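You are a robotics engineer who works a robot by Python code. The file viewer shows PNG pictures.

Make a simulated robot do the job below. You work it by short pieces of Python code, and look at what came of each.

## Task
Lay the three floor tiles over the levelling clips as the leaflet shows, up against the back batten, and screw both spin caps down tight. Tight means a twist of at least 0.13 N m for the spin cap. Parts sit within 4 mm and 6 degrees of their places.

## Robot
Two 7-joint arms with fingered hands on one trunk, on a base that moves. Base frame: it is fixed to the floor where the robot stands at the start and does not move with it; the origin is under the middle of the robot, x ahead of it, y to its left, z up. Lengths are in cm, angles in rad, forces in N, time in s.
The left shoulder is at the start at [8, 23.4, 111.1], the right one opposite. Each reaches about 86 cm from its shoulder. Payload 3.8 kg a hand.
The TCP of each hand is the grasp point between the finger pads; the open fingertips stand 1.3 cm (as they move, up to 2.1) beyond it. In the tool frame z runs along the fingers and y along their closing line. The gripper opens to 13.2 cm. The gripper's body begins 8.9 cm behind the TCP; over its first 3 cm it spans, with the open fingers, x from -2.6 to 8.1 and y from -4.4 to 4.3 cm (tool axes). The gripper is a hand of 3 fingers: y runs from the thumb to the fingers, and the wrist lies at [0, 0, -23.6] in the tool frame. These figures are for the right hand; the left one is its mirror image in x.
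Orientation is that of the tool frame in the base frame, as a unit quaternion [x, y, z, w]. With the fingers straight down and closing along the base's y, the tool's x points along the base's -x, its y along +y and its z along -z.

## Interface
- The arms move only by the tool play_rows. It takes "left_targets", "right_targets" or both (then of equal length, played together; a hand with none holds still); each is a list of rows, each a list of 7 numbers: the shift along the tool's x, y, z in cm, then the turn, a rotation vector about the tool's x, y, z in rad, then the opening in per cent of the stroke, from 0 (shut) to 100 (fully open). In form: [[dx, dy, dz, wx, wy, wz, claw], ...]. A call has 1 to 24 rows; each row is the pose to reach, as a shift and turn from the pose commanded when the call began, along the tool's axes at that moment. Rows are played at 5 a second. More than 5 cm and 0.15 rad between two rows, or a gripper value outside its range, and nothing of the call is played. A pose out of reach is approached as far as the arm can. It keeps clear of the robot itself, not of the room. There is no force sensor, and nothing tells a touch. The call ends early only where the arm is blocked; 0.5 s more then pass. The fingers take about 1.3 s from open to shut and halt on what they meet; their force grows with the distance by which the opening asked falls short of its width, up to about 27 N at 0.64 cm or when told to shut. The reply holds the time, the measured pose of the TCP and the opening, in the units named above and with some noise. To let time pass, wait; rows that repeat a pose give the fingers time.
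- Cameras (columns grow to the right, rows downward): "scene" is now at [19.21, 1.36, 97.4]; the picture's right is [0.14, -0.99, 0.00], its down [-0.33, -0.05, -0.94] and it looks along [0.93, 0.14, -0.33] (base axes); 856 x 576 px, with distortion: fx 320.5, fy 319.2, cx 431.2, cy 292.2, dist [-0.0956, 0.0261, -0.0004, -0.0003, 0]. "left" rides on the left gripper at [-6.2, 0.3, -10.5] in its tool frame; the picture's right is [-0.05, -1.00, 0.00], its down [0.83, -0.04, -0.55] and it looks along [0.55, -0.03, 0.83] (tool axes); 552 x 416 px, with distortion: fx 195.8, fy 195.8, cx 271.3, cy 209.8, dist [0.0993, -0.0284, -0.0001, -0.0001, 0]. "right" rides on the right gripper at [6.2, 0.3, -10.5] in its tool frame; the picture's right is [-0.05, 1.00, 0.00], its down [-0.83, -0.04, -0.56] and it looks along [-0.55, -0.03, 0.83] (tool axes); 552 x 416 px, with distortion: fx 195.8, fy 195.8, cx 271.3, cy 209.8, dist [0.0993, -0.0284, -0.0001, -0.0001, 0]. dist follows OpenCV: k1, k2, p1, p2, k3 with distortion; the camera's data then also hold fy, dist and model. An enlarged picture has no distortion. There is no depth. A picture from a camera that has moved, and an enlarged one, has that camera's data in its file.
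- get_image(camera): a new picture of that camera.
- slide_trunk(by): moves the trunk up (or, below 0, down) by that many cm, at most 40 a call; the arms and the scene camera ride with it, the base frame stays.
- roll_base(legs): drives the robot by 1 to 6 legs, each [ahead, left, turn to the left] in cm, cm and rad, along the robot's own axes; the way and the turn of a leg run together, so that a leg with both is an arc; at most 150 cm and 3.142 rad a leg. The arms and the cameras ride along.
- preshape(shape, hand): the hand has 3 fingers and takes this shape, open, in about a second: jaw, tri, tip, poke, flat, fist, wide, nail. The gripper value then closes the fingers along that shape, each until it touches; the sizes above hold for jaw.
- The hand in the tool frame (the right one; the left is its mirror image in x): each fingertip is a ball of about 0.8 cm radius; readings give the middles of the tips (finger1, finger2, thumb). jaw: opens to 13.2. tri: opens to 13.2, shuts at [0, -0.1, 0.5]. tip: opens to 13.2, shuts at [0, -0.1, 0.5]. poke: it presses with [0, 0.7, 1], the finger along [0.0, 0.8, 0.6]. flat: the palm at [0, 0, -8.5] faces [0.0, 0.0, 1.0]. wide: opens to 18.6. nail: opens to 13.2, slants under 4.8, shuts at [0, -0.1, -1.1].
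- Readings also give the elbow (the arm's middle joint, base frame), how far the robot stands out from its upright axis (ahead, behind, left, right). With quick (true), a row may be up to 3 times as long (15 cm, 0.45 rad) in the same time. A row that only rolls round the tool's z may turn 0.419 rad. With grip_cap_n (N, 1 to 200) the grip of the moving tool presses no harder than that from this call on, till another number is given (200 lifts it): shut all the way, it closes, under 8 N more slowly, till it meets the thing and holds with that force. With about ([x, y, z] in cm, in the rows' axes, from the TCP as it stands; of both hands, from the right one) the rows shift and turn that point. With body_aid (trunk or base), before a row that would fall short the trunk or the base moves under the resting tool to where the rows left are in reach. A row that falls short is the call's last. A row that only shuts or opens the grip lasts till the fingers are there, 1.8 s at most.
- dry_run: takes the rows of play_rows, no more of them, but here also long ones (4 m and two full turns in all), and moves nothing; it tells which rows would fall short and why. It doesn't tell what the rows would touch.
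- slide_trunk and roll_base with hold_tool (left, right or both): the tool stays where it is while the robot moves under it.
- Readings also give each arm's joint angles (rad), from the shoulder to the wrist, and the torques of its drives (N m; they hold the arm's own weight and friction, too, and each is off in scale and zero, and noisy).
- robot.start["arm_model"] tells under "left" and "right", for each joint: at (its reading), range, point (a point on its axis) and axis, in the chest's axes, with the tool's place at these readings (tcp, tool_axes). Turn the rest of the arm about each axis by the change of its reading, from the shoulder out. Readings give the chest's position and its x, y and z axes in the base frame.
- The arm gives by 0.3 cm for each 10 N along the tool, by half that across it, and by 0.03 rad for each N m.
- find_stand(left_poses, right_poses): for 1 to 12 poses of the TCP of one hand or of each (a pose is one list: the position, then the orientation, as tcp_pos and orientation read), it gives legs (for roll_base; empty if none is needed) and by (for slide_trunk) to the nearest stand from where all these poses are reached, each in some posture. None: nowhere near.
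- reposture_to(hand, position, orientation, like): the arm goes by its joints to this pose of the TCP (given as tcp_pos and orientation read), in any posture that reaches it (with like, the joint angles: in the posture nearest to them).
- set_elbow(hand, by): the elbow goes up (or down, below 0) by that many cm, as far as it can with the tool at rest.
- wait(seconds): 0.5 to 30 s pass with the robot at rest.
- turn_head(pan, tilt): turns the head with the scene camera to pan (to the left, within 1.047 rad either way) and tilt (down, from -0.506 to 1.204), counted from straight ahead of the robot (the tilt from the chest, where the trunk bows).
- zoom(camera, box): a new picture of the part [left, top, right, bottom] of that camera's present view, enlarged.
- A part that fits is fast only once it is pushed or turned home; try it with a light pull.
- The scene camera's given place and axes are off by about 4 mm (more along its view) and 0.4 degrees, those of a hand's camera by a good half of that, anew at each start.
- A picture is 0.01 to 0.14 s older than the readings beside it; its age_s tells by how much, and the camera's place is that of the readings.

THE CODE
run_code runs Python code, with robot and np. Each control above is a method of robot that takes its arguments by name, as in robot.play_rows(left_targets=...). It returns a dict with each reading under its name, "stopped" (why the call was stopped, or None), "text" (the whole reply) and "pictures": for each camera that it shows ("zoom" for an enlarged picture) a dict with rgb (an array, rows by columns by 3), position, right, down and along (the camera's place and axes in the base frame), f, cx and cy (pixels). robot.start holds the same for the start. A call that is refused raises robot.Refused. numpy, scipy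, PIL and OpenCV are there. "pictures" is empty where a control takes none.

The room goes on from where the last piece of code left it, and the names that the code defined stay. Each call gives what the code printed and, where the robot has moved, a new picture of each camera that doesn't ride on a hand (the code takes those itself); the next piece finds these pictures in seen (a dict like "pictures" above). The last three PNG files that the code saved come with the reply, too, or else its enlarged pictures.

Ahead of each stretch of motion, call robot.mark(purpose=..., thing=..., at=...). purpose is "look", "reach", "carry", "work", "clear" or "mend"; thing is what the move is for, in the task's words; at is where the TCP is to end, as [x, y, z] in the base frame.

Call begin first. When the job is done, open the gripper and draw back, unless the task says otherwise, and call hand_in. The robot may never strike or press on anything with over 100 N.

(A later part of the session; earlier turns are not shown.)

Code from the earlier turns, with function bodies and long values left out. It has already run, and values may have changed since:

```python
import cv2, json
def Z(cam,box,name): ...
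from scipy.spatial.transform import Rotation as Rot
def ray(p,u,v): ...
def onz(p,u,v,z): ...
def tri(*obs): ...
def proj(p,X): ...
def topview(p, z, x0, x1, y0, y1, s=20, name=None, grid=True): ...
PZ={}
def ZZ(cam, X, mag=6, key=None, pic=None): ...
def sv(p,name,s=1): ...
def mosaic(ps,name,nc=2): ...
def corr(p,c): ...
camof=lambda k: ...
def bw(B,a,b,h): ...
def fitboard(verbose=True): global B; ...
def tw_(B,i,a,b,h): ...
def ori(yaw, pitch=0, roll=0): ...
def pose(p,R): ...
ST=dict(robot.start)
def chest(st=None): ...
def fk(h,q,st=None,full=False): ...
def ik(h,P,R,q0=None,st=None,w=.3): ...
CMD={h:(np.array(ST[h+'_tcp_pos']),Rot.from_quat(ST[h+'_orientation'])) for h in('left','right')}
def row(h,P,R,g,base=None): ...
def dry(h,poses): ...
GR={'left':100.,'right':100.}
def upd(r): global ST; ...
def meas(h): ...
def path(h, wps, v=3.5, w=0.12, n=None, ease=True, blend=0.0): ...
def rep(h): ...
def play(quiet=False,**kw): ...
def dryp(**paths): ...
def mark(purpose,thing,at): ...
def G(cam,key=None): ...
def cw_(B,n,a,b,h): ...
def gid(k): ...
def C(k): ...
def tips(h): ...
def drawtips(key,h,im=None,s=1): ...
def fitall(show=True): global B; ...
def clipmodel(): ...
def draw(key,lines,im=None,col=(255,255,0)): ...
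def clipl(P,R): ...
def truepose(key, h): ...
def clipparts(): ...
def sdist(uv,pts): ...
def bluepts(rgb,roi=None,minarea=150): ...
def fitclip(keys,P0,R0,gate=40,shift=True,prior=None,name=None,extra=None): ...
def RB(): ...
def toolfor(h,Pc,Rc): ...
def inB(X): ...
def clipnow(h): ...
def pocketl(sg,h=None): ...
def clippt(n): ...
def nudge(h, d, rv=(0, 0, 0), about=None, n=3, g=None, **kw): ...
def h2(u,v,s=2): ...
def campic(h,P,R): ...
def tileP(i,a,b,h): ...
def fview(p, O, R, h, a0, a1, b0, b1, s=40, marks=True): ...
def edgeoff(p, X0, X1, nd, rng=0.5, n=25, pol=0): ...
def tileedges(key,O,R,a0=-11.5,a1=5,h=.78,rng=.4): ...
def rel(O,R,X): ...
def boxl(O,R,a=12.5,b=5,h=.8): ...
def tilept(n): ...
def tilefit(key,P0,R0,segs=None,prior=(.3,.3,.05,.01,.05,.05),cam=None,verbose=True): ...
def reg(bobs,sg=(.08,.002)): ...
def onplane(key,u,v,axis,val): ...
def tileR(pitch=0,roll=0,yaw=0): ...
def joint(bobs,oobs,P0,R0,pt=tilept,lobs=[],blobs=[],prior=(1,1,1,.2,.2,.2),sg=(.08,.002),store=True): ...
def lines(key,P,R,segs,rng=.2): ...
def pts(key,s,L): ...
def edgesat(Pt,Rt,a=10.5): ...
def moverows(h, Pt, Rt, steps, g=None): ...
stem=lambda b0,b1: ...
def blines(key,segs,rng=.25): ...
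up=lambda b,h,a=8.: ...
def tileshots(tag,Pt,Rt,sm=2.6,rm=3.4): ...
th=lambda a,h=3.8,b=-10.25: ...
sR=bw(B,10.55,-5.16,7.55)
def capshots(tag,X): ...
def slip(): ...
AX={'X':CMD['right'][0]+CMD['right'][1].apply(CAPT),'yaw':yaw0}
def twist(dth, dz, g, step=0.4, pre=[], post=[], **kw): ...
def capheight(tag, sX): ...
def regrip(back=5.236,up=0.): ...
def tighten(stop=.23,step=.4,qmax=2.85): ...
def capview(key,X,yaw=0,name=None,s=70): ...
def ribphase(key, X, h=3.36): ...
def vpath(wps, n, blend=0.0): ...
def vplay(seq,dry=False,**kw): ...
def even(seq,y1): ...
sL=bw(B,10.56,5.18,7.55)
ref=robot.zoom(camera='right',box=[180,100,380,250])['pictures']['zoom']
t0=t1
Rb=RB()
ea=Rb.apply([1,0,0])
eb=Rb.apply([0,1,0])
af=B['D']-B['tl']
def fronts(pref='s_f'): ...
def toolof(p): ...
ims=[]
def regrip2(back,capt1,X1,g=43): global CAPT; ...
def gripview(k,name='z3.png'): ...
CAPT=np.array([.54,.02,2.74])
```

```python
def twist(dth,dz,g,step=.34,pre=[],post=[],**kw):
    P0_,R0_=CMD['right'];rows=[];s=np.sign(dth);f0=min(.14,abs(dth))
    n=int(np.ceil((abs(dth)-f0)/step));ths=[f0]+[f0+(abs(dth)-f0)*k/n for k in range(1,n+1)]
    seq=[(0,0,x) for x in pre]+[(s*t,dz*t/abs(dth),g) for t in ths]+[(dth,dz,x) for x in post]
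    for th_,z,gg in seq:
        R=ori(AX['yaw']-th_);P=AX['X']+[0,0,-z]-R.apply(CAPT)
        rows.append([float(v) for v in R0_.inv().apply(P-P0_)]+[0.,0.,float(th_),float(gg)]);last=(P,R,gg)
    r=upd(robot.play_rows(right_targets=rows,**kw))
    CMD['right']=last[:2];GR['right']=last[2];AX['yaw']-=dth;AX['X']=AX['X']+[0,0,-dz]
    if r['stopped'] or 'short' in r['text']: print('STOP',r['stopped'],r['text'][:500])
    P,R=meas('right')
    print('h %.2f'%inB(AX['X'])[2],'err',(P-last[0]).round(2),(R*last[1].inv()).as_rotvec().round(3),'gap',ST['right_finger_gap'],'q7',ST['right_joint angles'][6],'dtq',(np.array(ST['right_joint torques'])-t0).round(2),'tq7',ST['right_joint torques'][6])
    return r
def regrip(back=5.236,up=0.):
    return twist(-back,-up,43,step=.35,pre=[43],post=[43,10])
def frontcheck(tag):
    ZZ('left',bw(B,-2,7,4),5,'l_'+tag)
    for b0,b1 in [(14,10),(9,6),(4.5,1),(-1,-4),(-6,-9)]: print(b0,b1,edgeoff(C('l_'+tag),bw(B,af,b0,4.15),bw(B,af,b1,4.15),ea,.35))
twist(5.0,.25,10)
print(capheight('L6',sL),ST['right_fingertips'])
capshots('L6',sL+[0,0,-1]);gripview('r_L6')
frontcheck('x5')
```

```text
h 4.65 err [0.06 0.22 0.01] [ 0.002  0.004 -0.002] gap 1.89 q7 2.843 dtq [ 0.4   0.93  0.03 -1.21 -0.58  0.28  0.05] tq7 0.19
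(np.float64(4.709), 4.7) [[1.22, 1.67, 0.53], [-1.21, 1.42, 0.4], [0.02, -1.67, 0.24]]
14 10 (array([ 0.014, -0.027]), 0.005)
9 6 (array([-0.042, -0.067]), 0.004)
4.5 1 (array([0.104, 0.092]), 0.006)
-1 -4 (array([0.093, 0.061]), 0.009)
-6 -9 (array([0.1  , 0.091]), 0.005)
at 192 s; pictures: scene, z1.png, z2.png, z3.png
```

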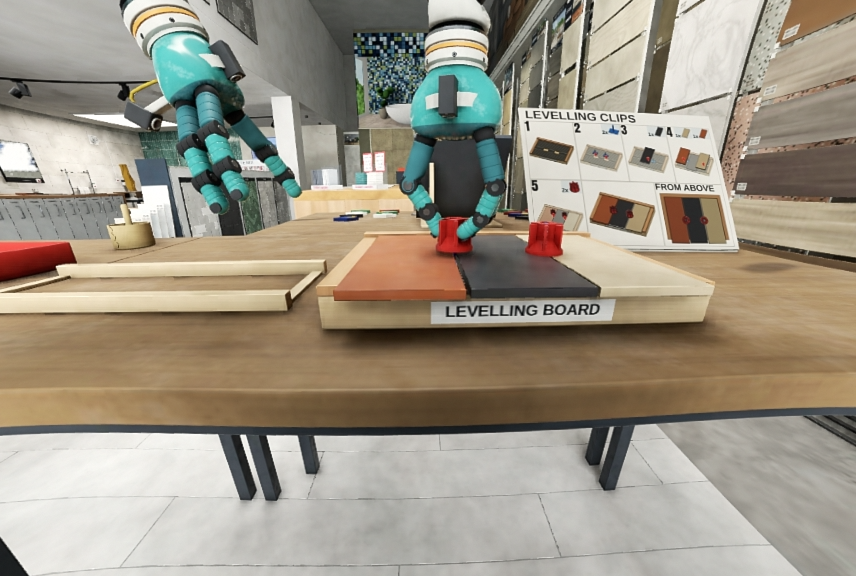

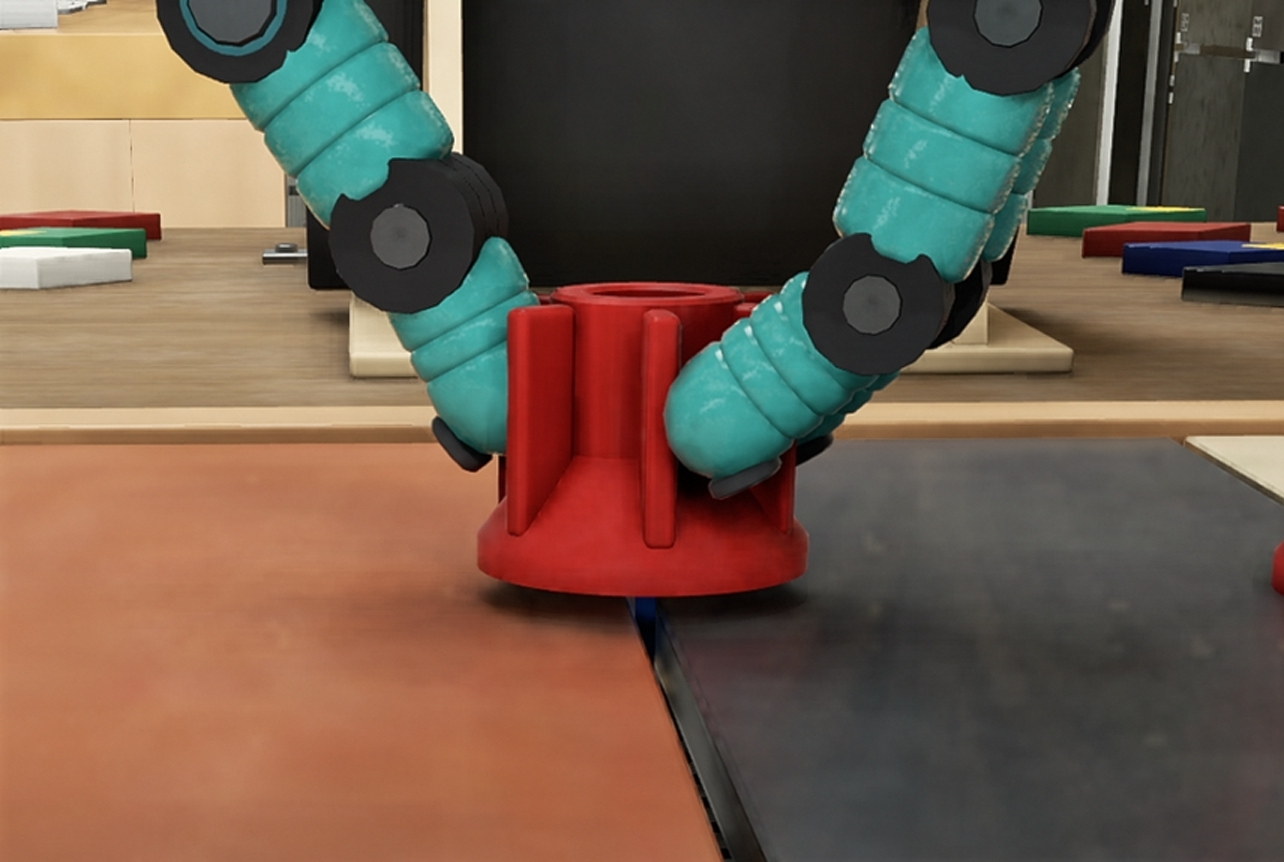

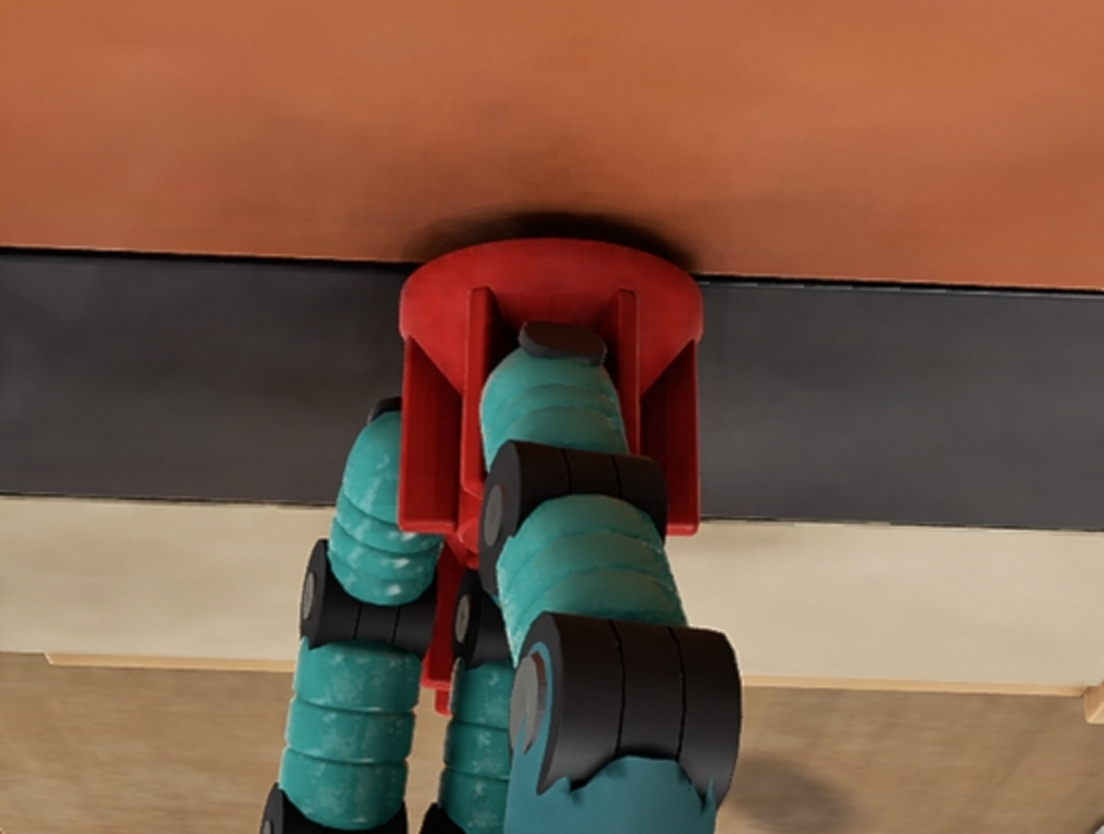

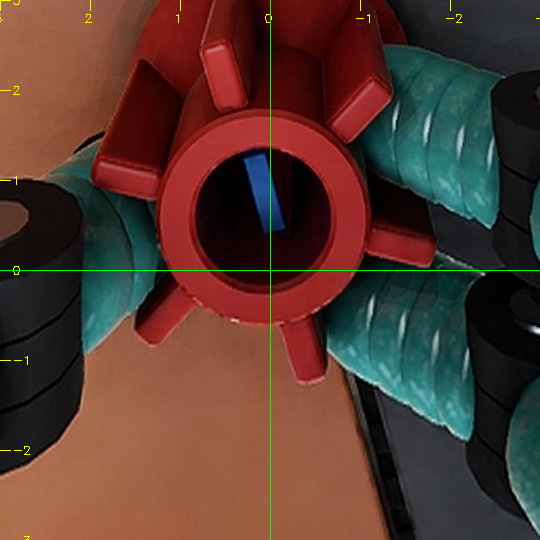

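```python
CAPT=np.array([.55,-.01,2.74])
regrip()
twist(5.236,.24,10)
print(capheight('L7',sL),ST['right_fingertips'])
capshots('L7',sL+[0,0,-1])
frontcheck('x6')
def rearview(tag,name='z3.png'):
    ZZ('left',bw(B,22.9,8,4),5,'l_'+tag)
    im=fview(C('l_'+tag),bw(B,0,0,0),Rb,4.15,21.5,24.5,-8,18,60);sv(im,name);return im
rearview('x7');
```

```text
h 4.65 err [0.11 0.18 0.02] [-0.002  0.001  0.003] gap 2.11 q7 -2.407 dtq [ 0.17  0.24 -0.58 -0.4  -0.11 -0.03 -0.06] tq7 0.08
h 4.41 err [-0.06  0.09  0.03] [-0.002  0.002  0.   ] gap 1.83 q7 2.845 dtq [-0.21  1.3   0.03 -0.97 -0.62  0.39  0.04] tq7 0.18
(np.float64(4.453), 4.445) [[1.15, 1.7, 0.52], [-1.29, 1.33, 0.44], [0.04, -1.78, 0.29]]
14 10 (array([ 0.003, -0.035]), 0.005)
9 6 (array([-0.051, -0.083]), 0.003)
4.5 1 (array([0.085, 0.085]), 0.005)
-1 -4 (array([0.083, 0.07 ]), 0.007)
-6 -9 (array([0.093, 0.076]), 0.003)
at 202 s; pictures: scene, z1.png, z2.png, z3.png
```

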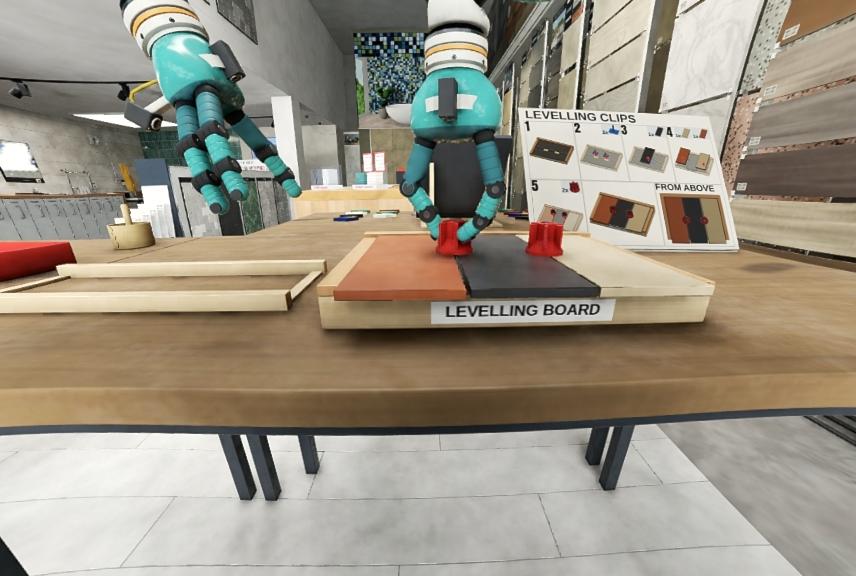

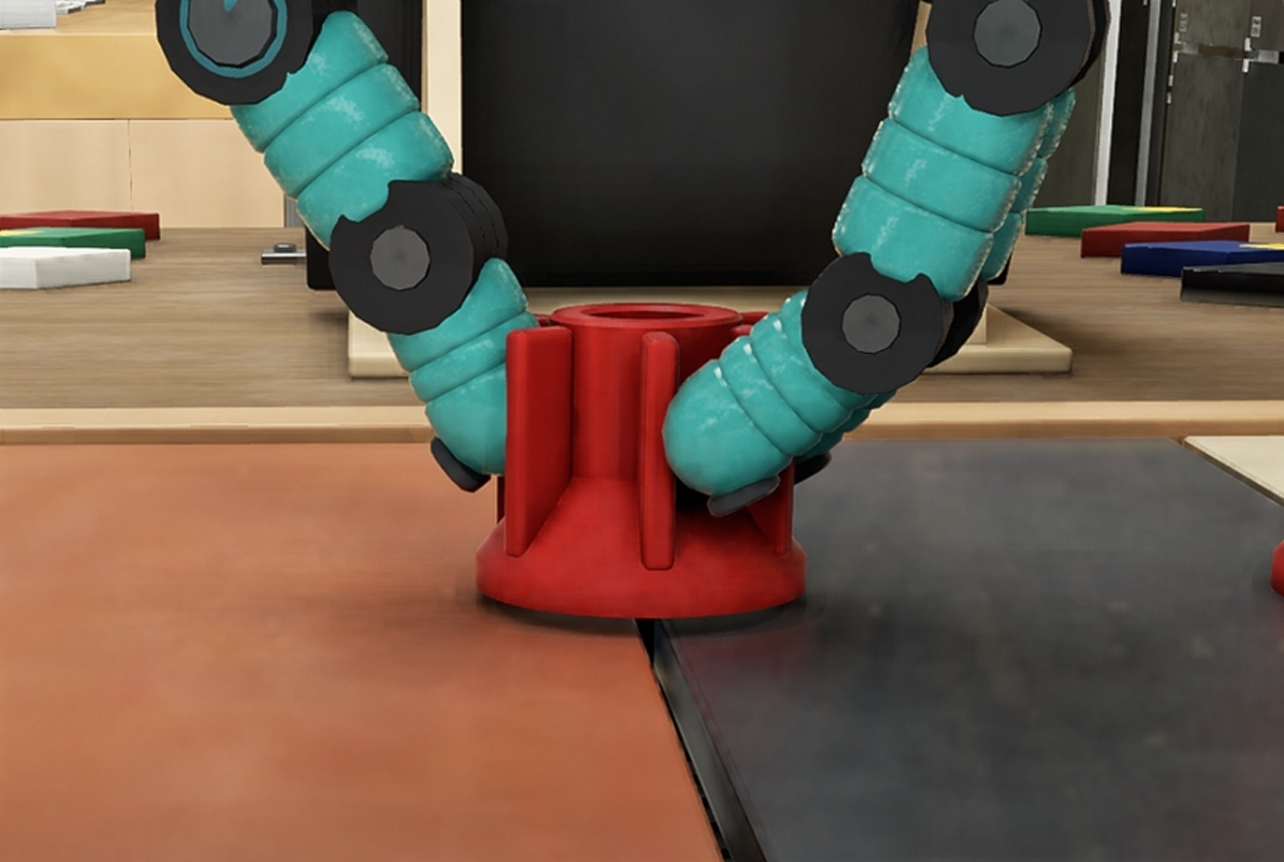

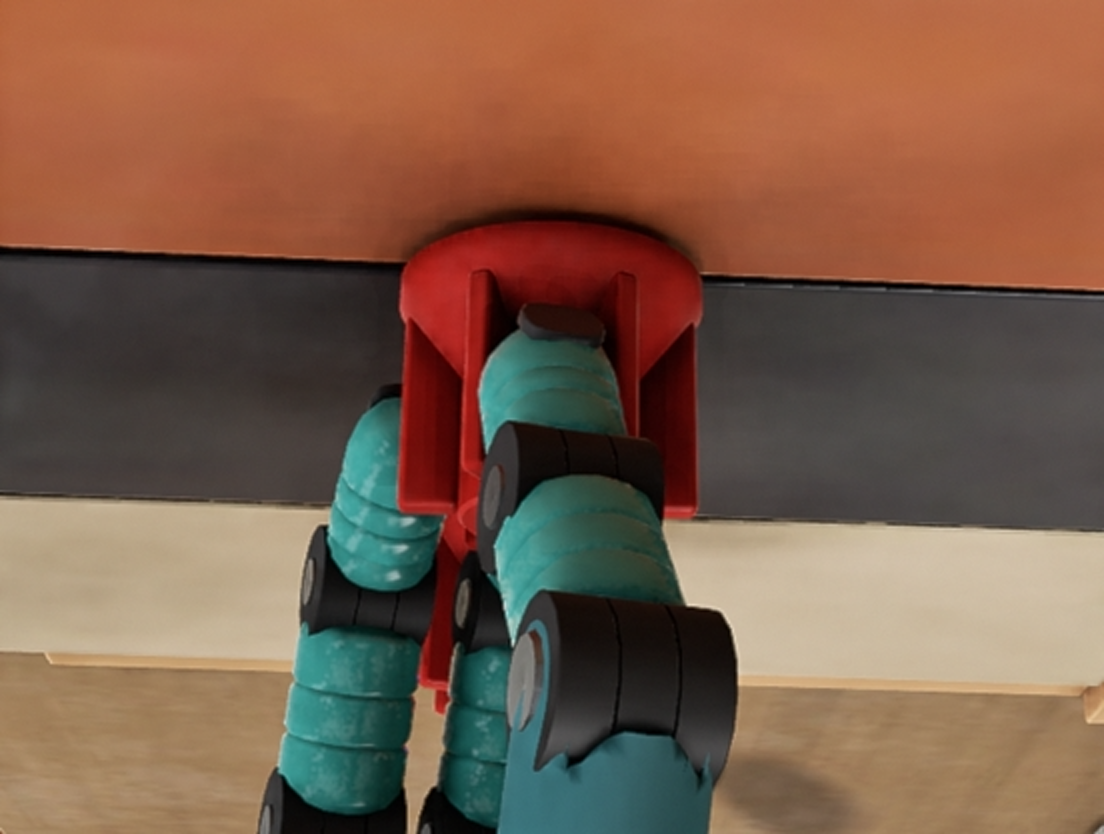

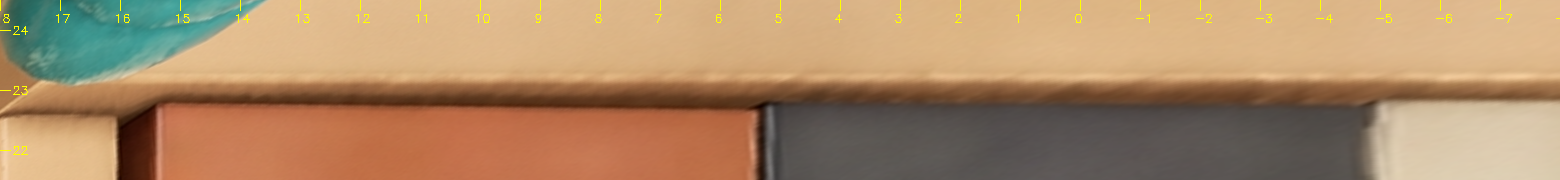

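```python
print('right cap',capheight('Rn',sR))
regrip()
twist(4.3,.205,10)
print(capheight('L8',sL),ST['right_fingertips'])
capshots('L8',sL+[0,0,-1]);gripview('r_L8')
```

```text
right cap (np.float64(4.239), 4.226)
h 4.41 err [0.04 0.12 0.02] [-0.002  0.001  0.001] gap 2.03 q7 -2.407 dtq [-0.04  0.23 -0.4  -0.25 -0.14 -0.1  -0.03] tq7 0.11
h 4.21 err [-0.05  0.03  0.05] [0.    0.004 0.002] gap 1.79 q7 1.902 dtq [-0.9   1.06 -0.2  -2.02 -0.97  0.42  0.06] tq7 0.2
(np.float64(4.224), 4.209) [[1.2, 1.64, 0.49], [-1.28, 1.34, 0.37], [0.0, -1.85, 0.36]]
at 211 s; pictures: scene, z1.png, z2.png, z3.png
```

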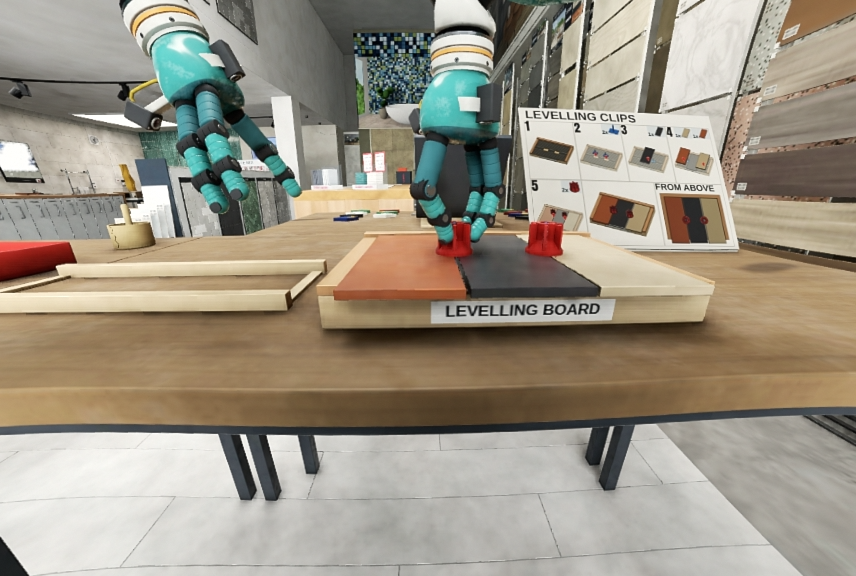

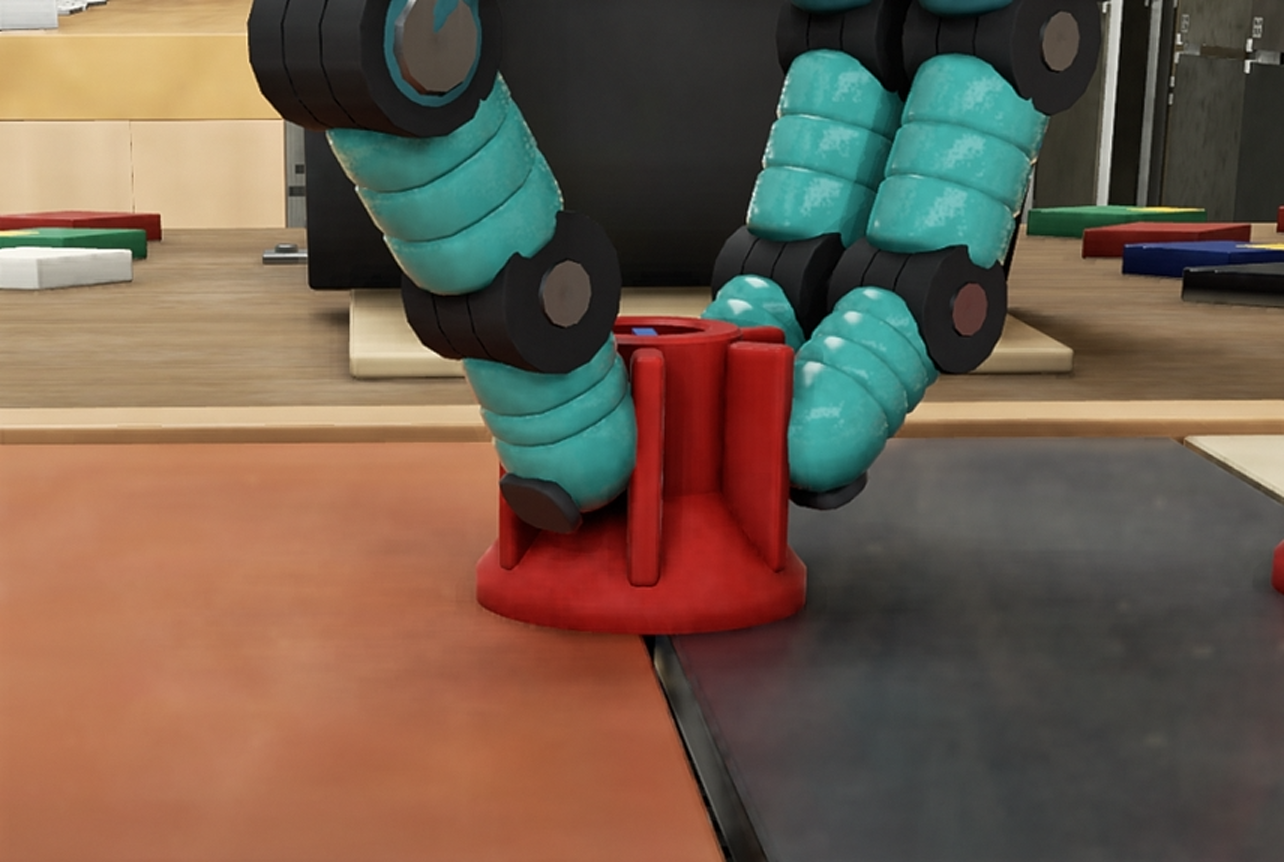

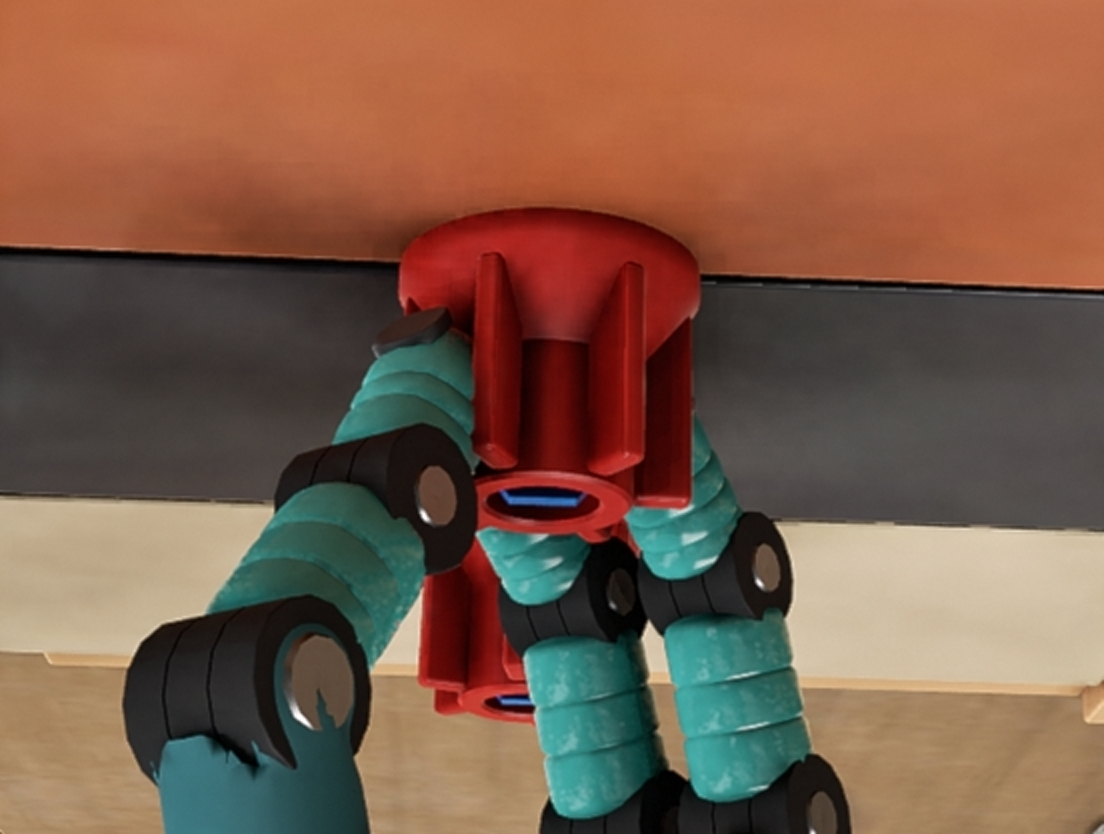

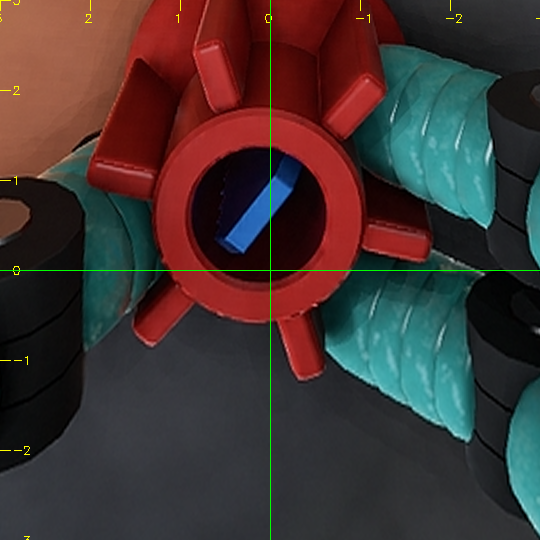

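```python
k=0
while ST['right_joint angles'][6]<2.85 and k<10:
    tq=ST['right_joint torques'][6]
    if tq>=.42: break
    st=.12 if tq<.26 else .05
    twist(st,st*.03,10,grip_cap_n=200);k+=1
print(capheight('L9',sL),ST['right_fingertips'])
capshots('L9',sL+[0,0,-1]);gripview('r_L9')
```

```text
h 4.20 err [-0.05  0.04  0.04] [ 0.004  0.008 -0.003] gap 1.83 q7 2.026 dtq [ 0.26  1.34  0.08 -1.71 -1.01  0.3   0.12] tq7 0.26
h 4.20 err [-0.24  0.06 -0.11] [0.004 0.008 0.005] gap 1.84 q7 2.068 dtq [ 0.02  1.03  0.14 -1.44 -0.95  0.28  0.14] tq7 0.28
h 4.20 err [-0.24  0.05 -0.11] [ 0.004 -0.001  0.004] gap 1.85 q7 2.128 dtq [-0.02  1.33  0.28 -1.59 -0.94  0.34  0.18] tq7 0.32
h 4.20 err [-0.25  0.06 -0.1 ] [0.004 0.001 0.002] gap 1.88 q7 2.178 dtq [ 0.36  1.06  0.01 -1.76 -0.81  0.32  0.18] tq7 0.32
h 4.20 err [-0.13  0.11  0.14] [0.003 0.005 0.006] gap 1.85 q7 2.224 dtq [ 0.03  1.79  0.06 -1.13 -0.73  0.32  0.26] tq7 0.4
h 4.19 err [-0.14  0.09  0.14] [0.004 0.007 0.01 ] gap 1.85 q7 2.271 dtq [ 0.13  1.07  0.43 -1.67 -0.87  0.35  0.27] tq7 0.41
h 4.19 err [-0.15  0.09  0.14] [0.001 0.006 0.013] gap 1.87 q7 2.318 dtq [ 0.07  1.22  0.37 -1.62 -0.86  0.36  0.31] tq7 0.45
(np.float64(4.241), 4.22) [[1.2, 1.64, 0.49], [-1.09, 1.51, 0.39], [-0.01, -1.68, 0.2]]
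at 215 s; pictures: scene, z1.png, z2.png, z3.png
```

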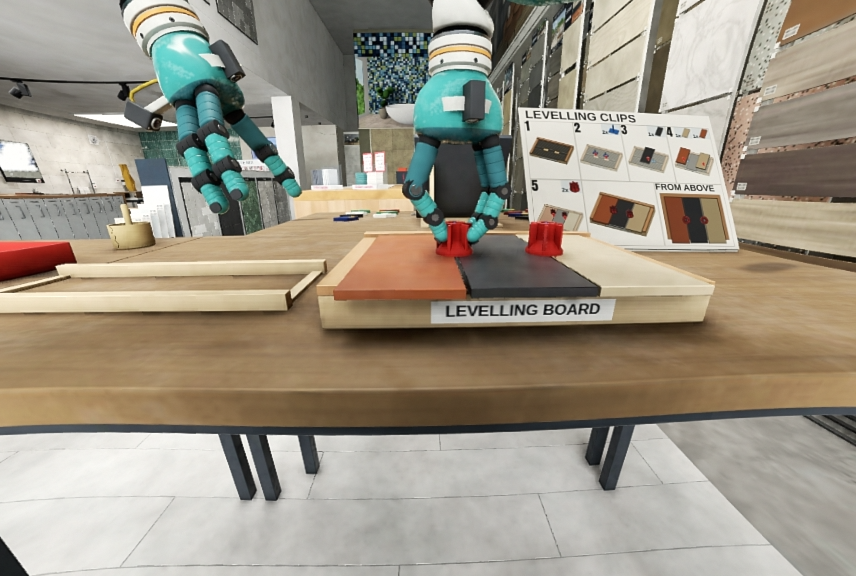

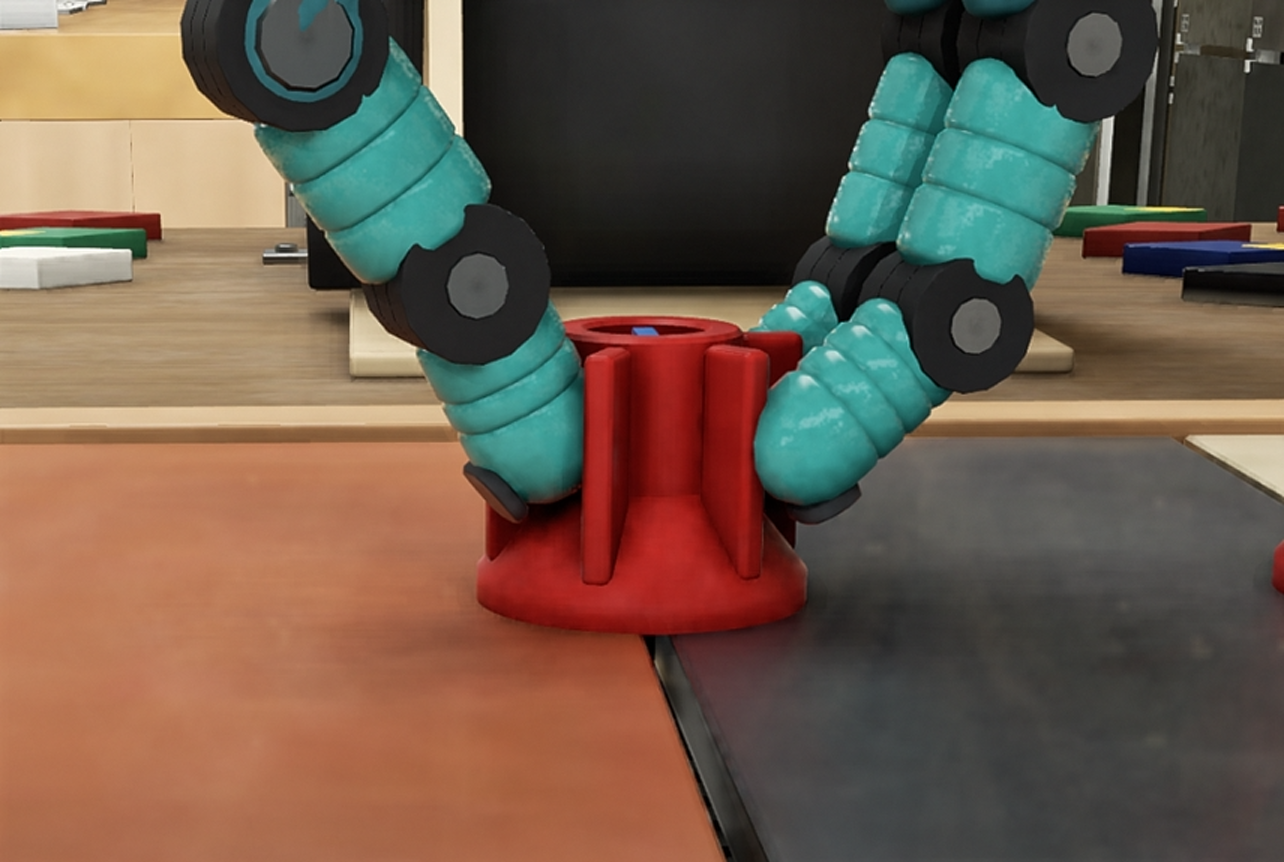

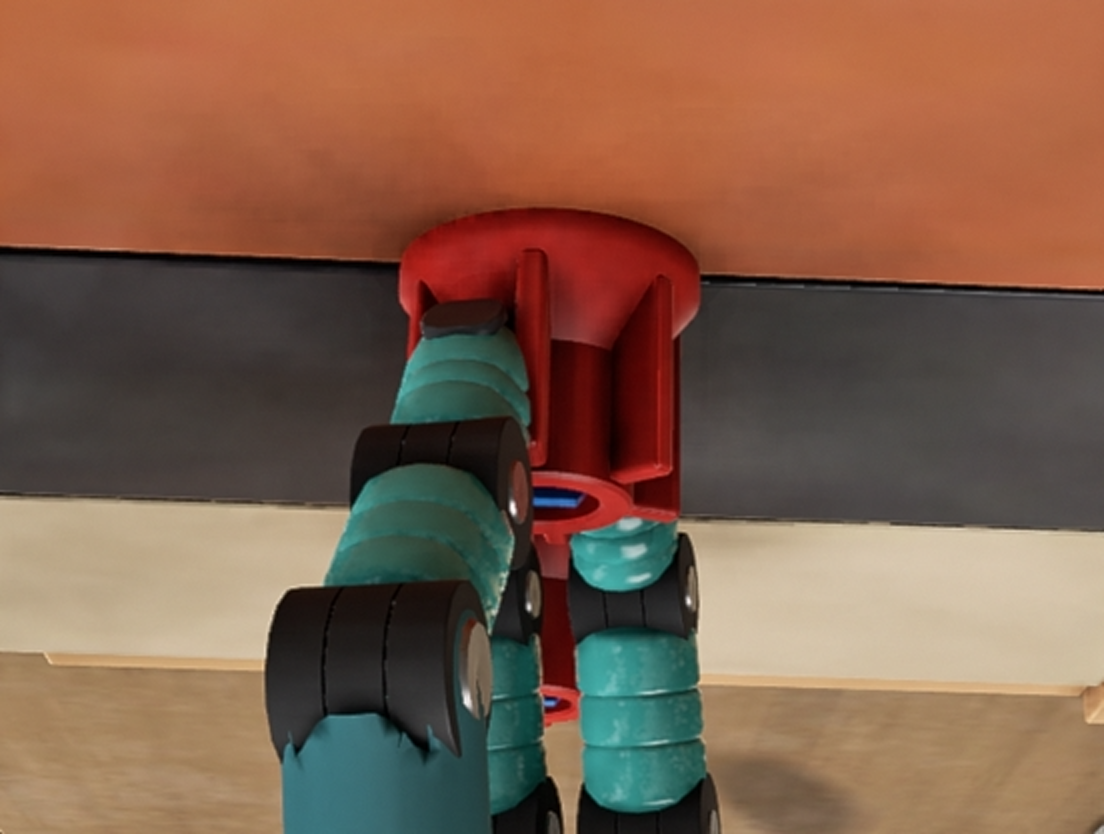

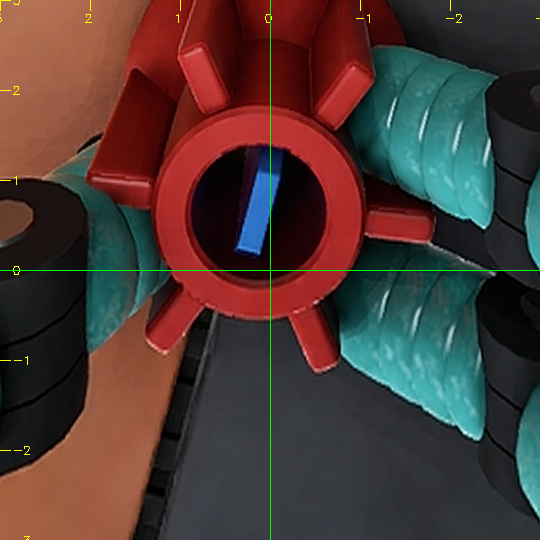

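```python
P=CMD['right'][0].copy();y=AX['yaw'];Pe=np.array([49.,-8.,106.])
mark('clear','second spin cap',Pe)
seq=[(P,y,46),(P+[0,0,.8],y,46),(P+[0,0,2.4],y,46),(P+[0,0,4.6],y,46)]
Q=P+[0,0,4.6];M=Q+[0,0,6]
for u in (.17,.34,.5,.66,.8,.91,.97,1.):
    seq.append(((1-u)**2*Q+2*u*(1-u)*M+u*u*Pe,y,46+54*min(1,u*1.2)))
print(vplay(seq,dry=True))
vplay(seq)
ps=[ZZ('scene',bw(B,0,b,3.5),5,'s_g%d'%i) for i,b in enumerate((13,5,-5,-13))]
out=[];fronts('s_g')
a=ZZ('scene',bw(B,10,0,5),2.2,'s_end');sv(a,'z1.png',1.6)
PZ['r_end']=robot.get_image(camera='right')['pictures']['right']
sv(fview(C('r_end'),bw(B,0,0,0),Rb,4.15,-4,26,-18,18,30),'z2.png')
frontcheck('x8');r_=rearview('x9','z0.png')
top=np.zeros((600,1560,3),np.uint8);top[:300,:900]=np.hstack(out[:3]);top[300:,:900]=np.hstack(out[3:])
cl=cv2.resize(ZZ('left',bw(B,10.5,1,5),5,'l_end')['rgb'],(660,499),interpolation=cv2.INTER_CUBIC);top[:499,900:]=cl
sv(np.vstack([r_,top]),'z3.png')
print(capheight('e1',sL),capheight('e2',sR),ST['right_joint torques'])
```

```text
every row is in reach
right fingertips at the last pose, as now bent (base frame): [[50.8, -8.9, 105.5], [48.6, -9.8, 105.6], [48.4, -6.4, 105.7]]
right tcp [ 49.04  -7.85 106.04] err [0.04 0.15 0.04] [0.003 0.005 0.005] gap 13.12 q [2.19, 0.92, -1.211, 1.593, 1.901, -1.789, 2.374]
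board left edge (array([-0.018, -0.016]), 0.003)
board right edge (array([0.083, 0.087]), 0.005)
board bottom L (array([0.016, 0.035]), 0.003) R (array([0.041, 0.042]), 0.002)
14 10 (array([0., 0.]), 0.01)
9 6 (array([-0.028, -0.053]), 0.004)
4.5 1 (array([0.113, 0.096]), 0.013)
-1 -4 (array([0.088, 0.097]), 0.006)
-6 -9 (array([0.114, 0.1  ]), 0.004)
(np.float64(4.24), 4.232) (np.float64(4.252), 4.238) [13.43, 3.18, 5.54, -2.58, 0.11, -0.26, 0.09]
at 219 s; pictures: scene, z2.png, z0.png, z3.png
```

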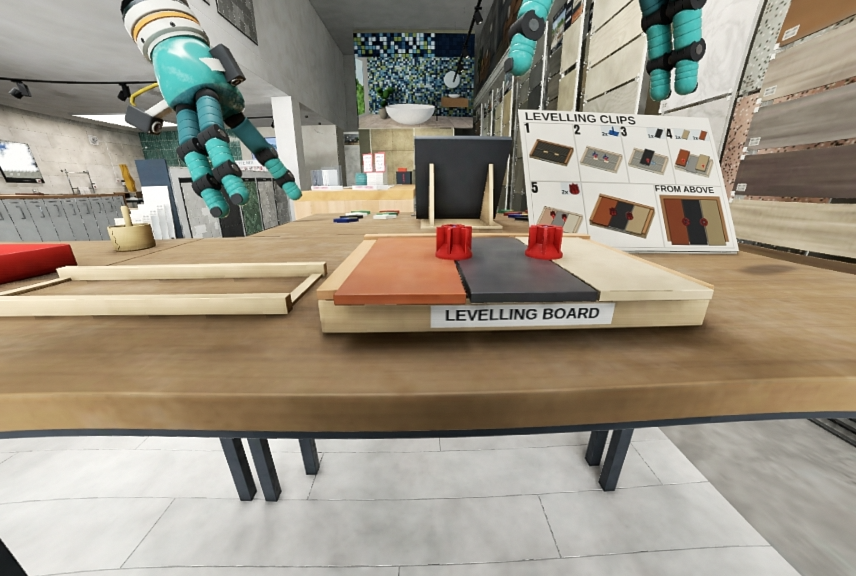

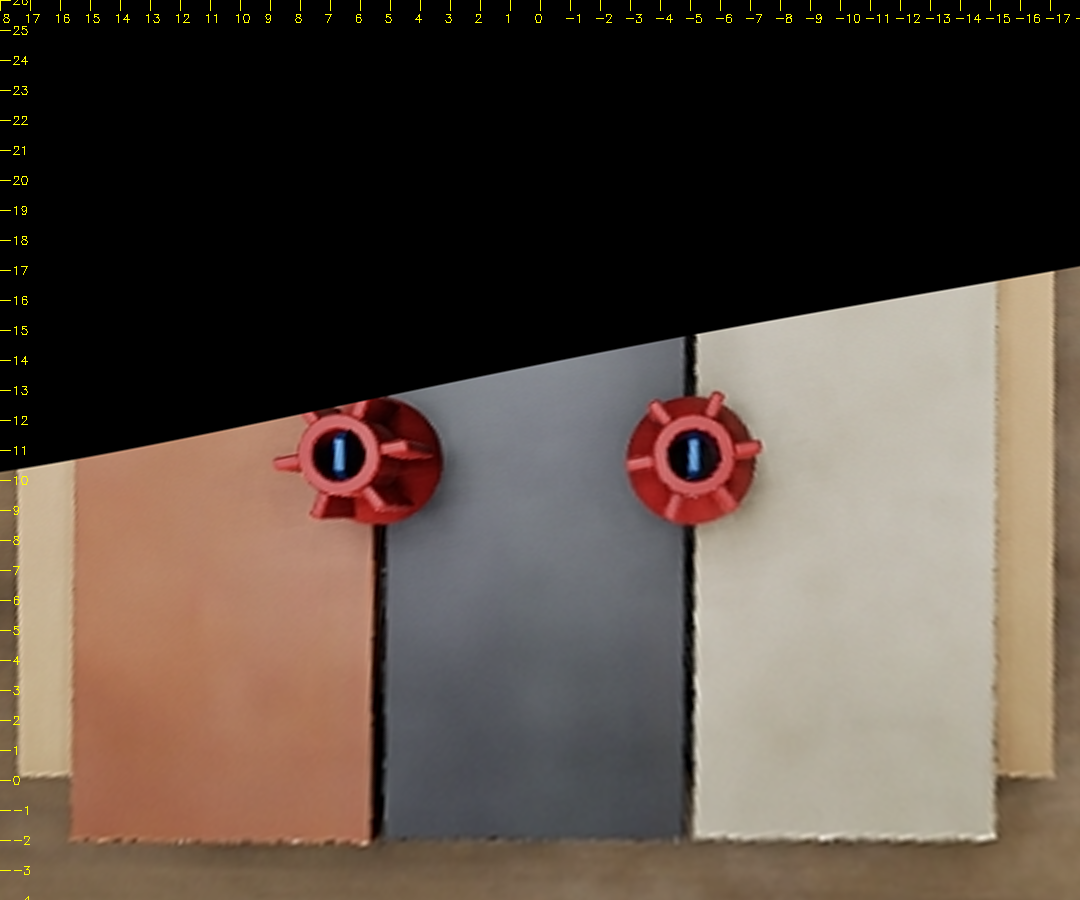

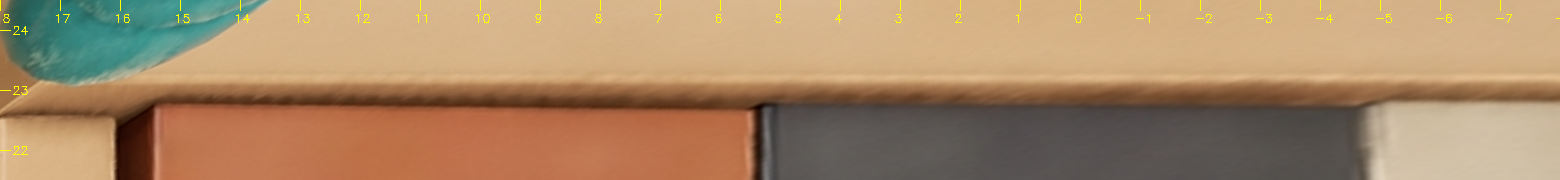

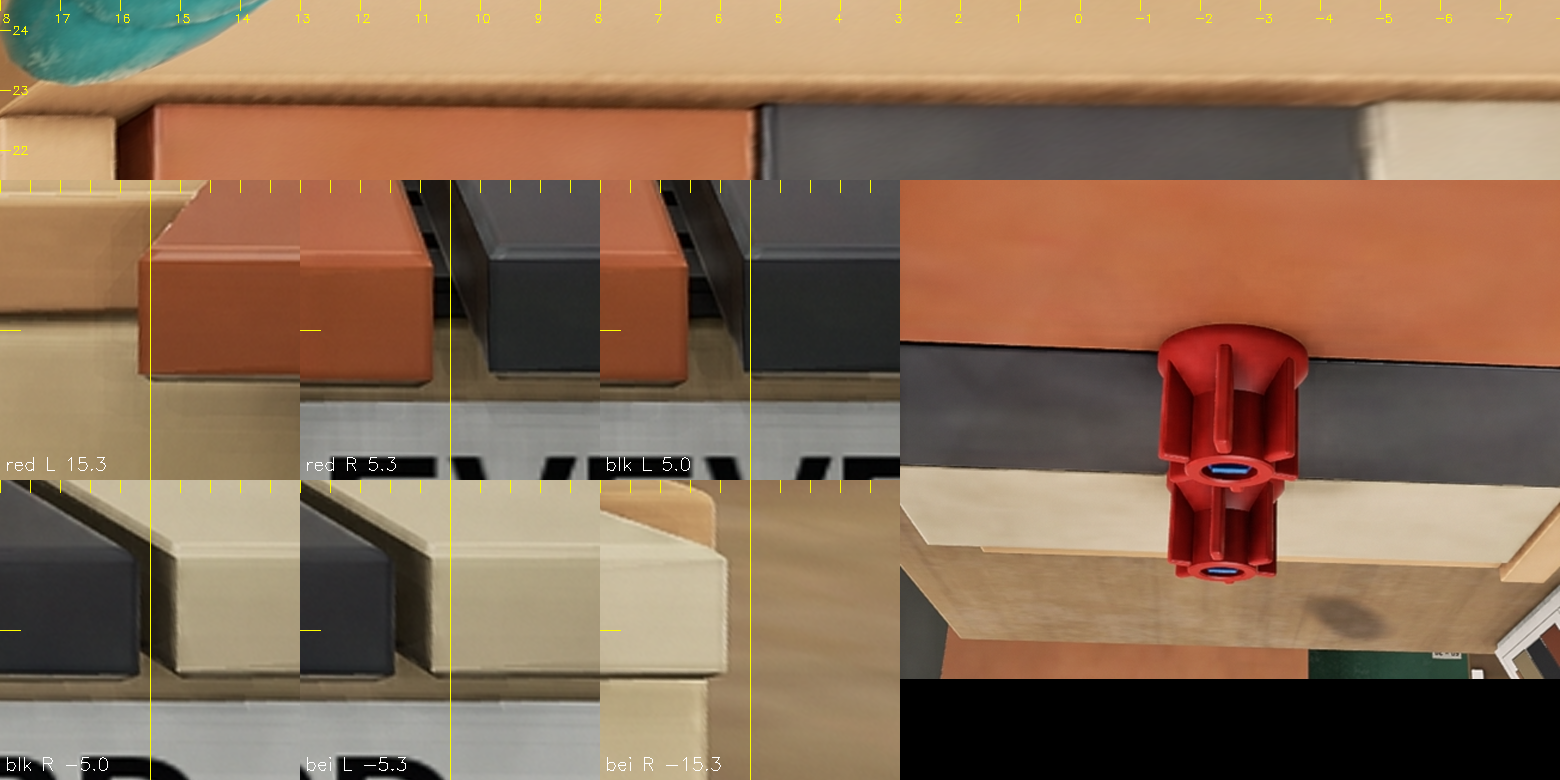

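```python
a=ZZ('scene',bw(B,12,-7,6),2.0,'s_end');sv(a,'z1.png',1.6)
ZZ('scene',sR+[0,0,-2],6,'s_Rend')
mosaic([PZ['s_c12'],PZ['s_Rend']],'z2.png')
```

```text
z2.png cell 856 575
at 219 s; pictures: z1.png, z2.png
```

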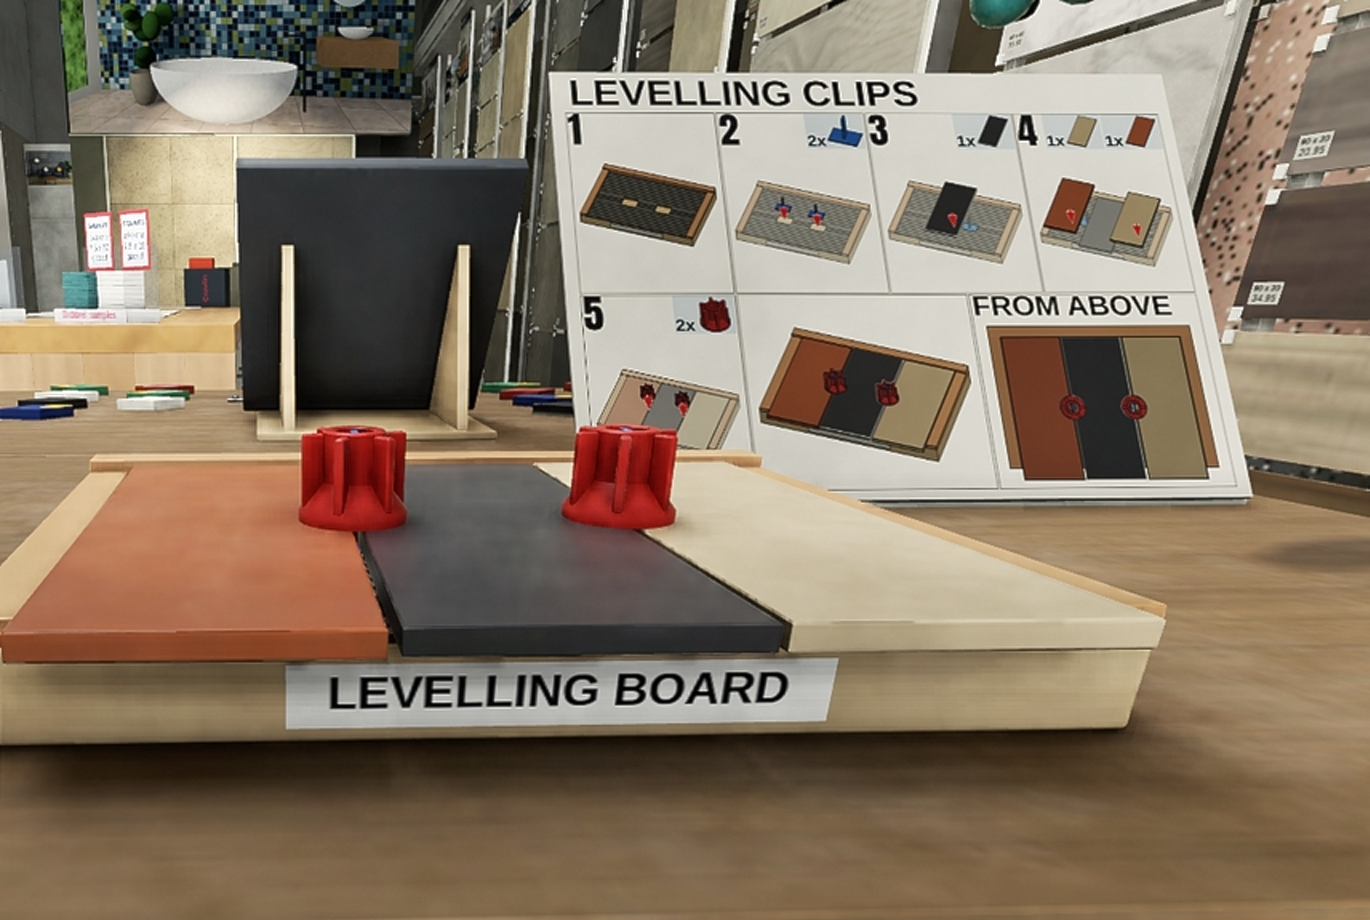

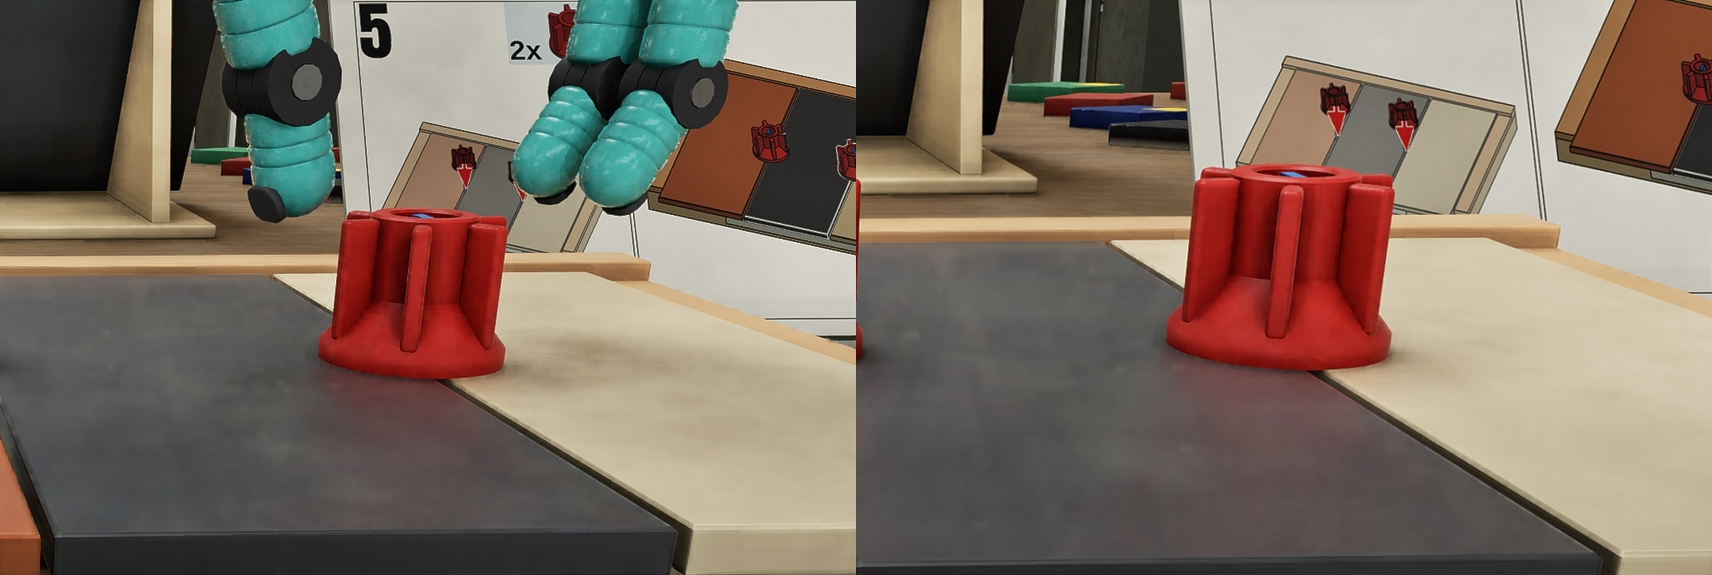

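Request:
hand_in()

```text
Handed in.
```

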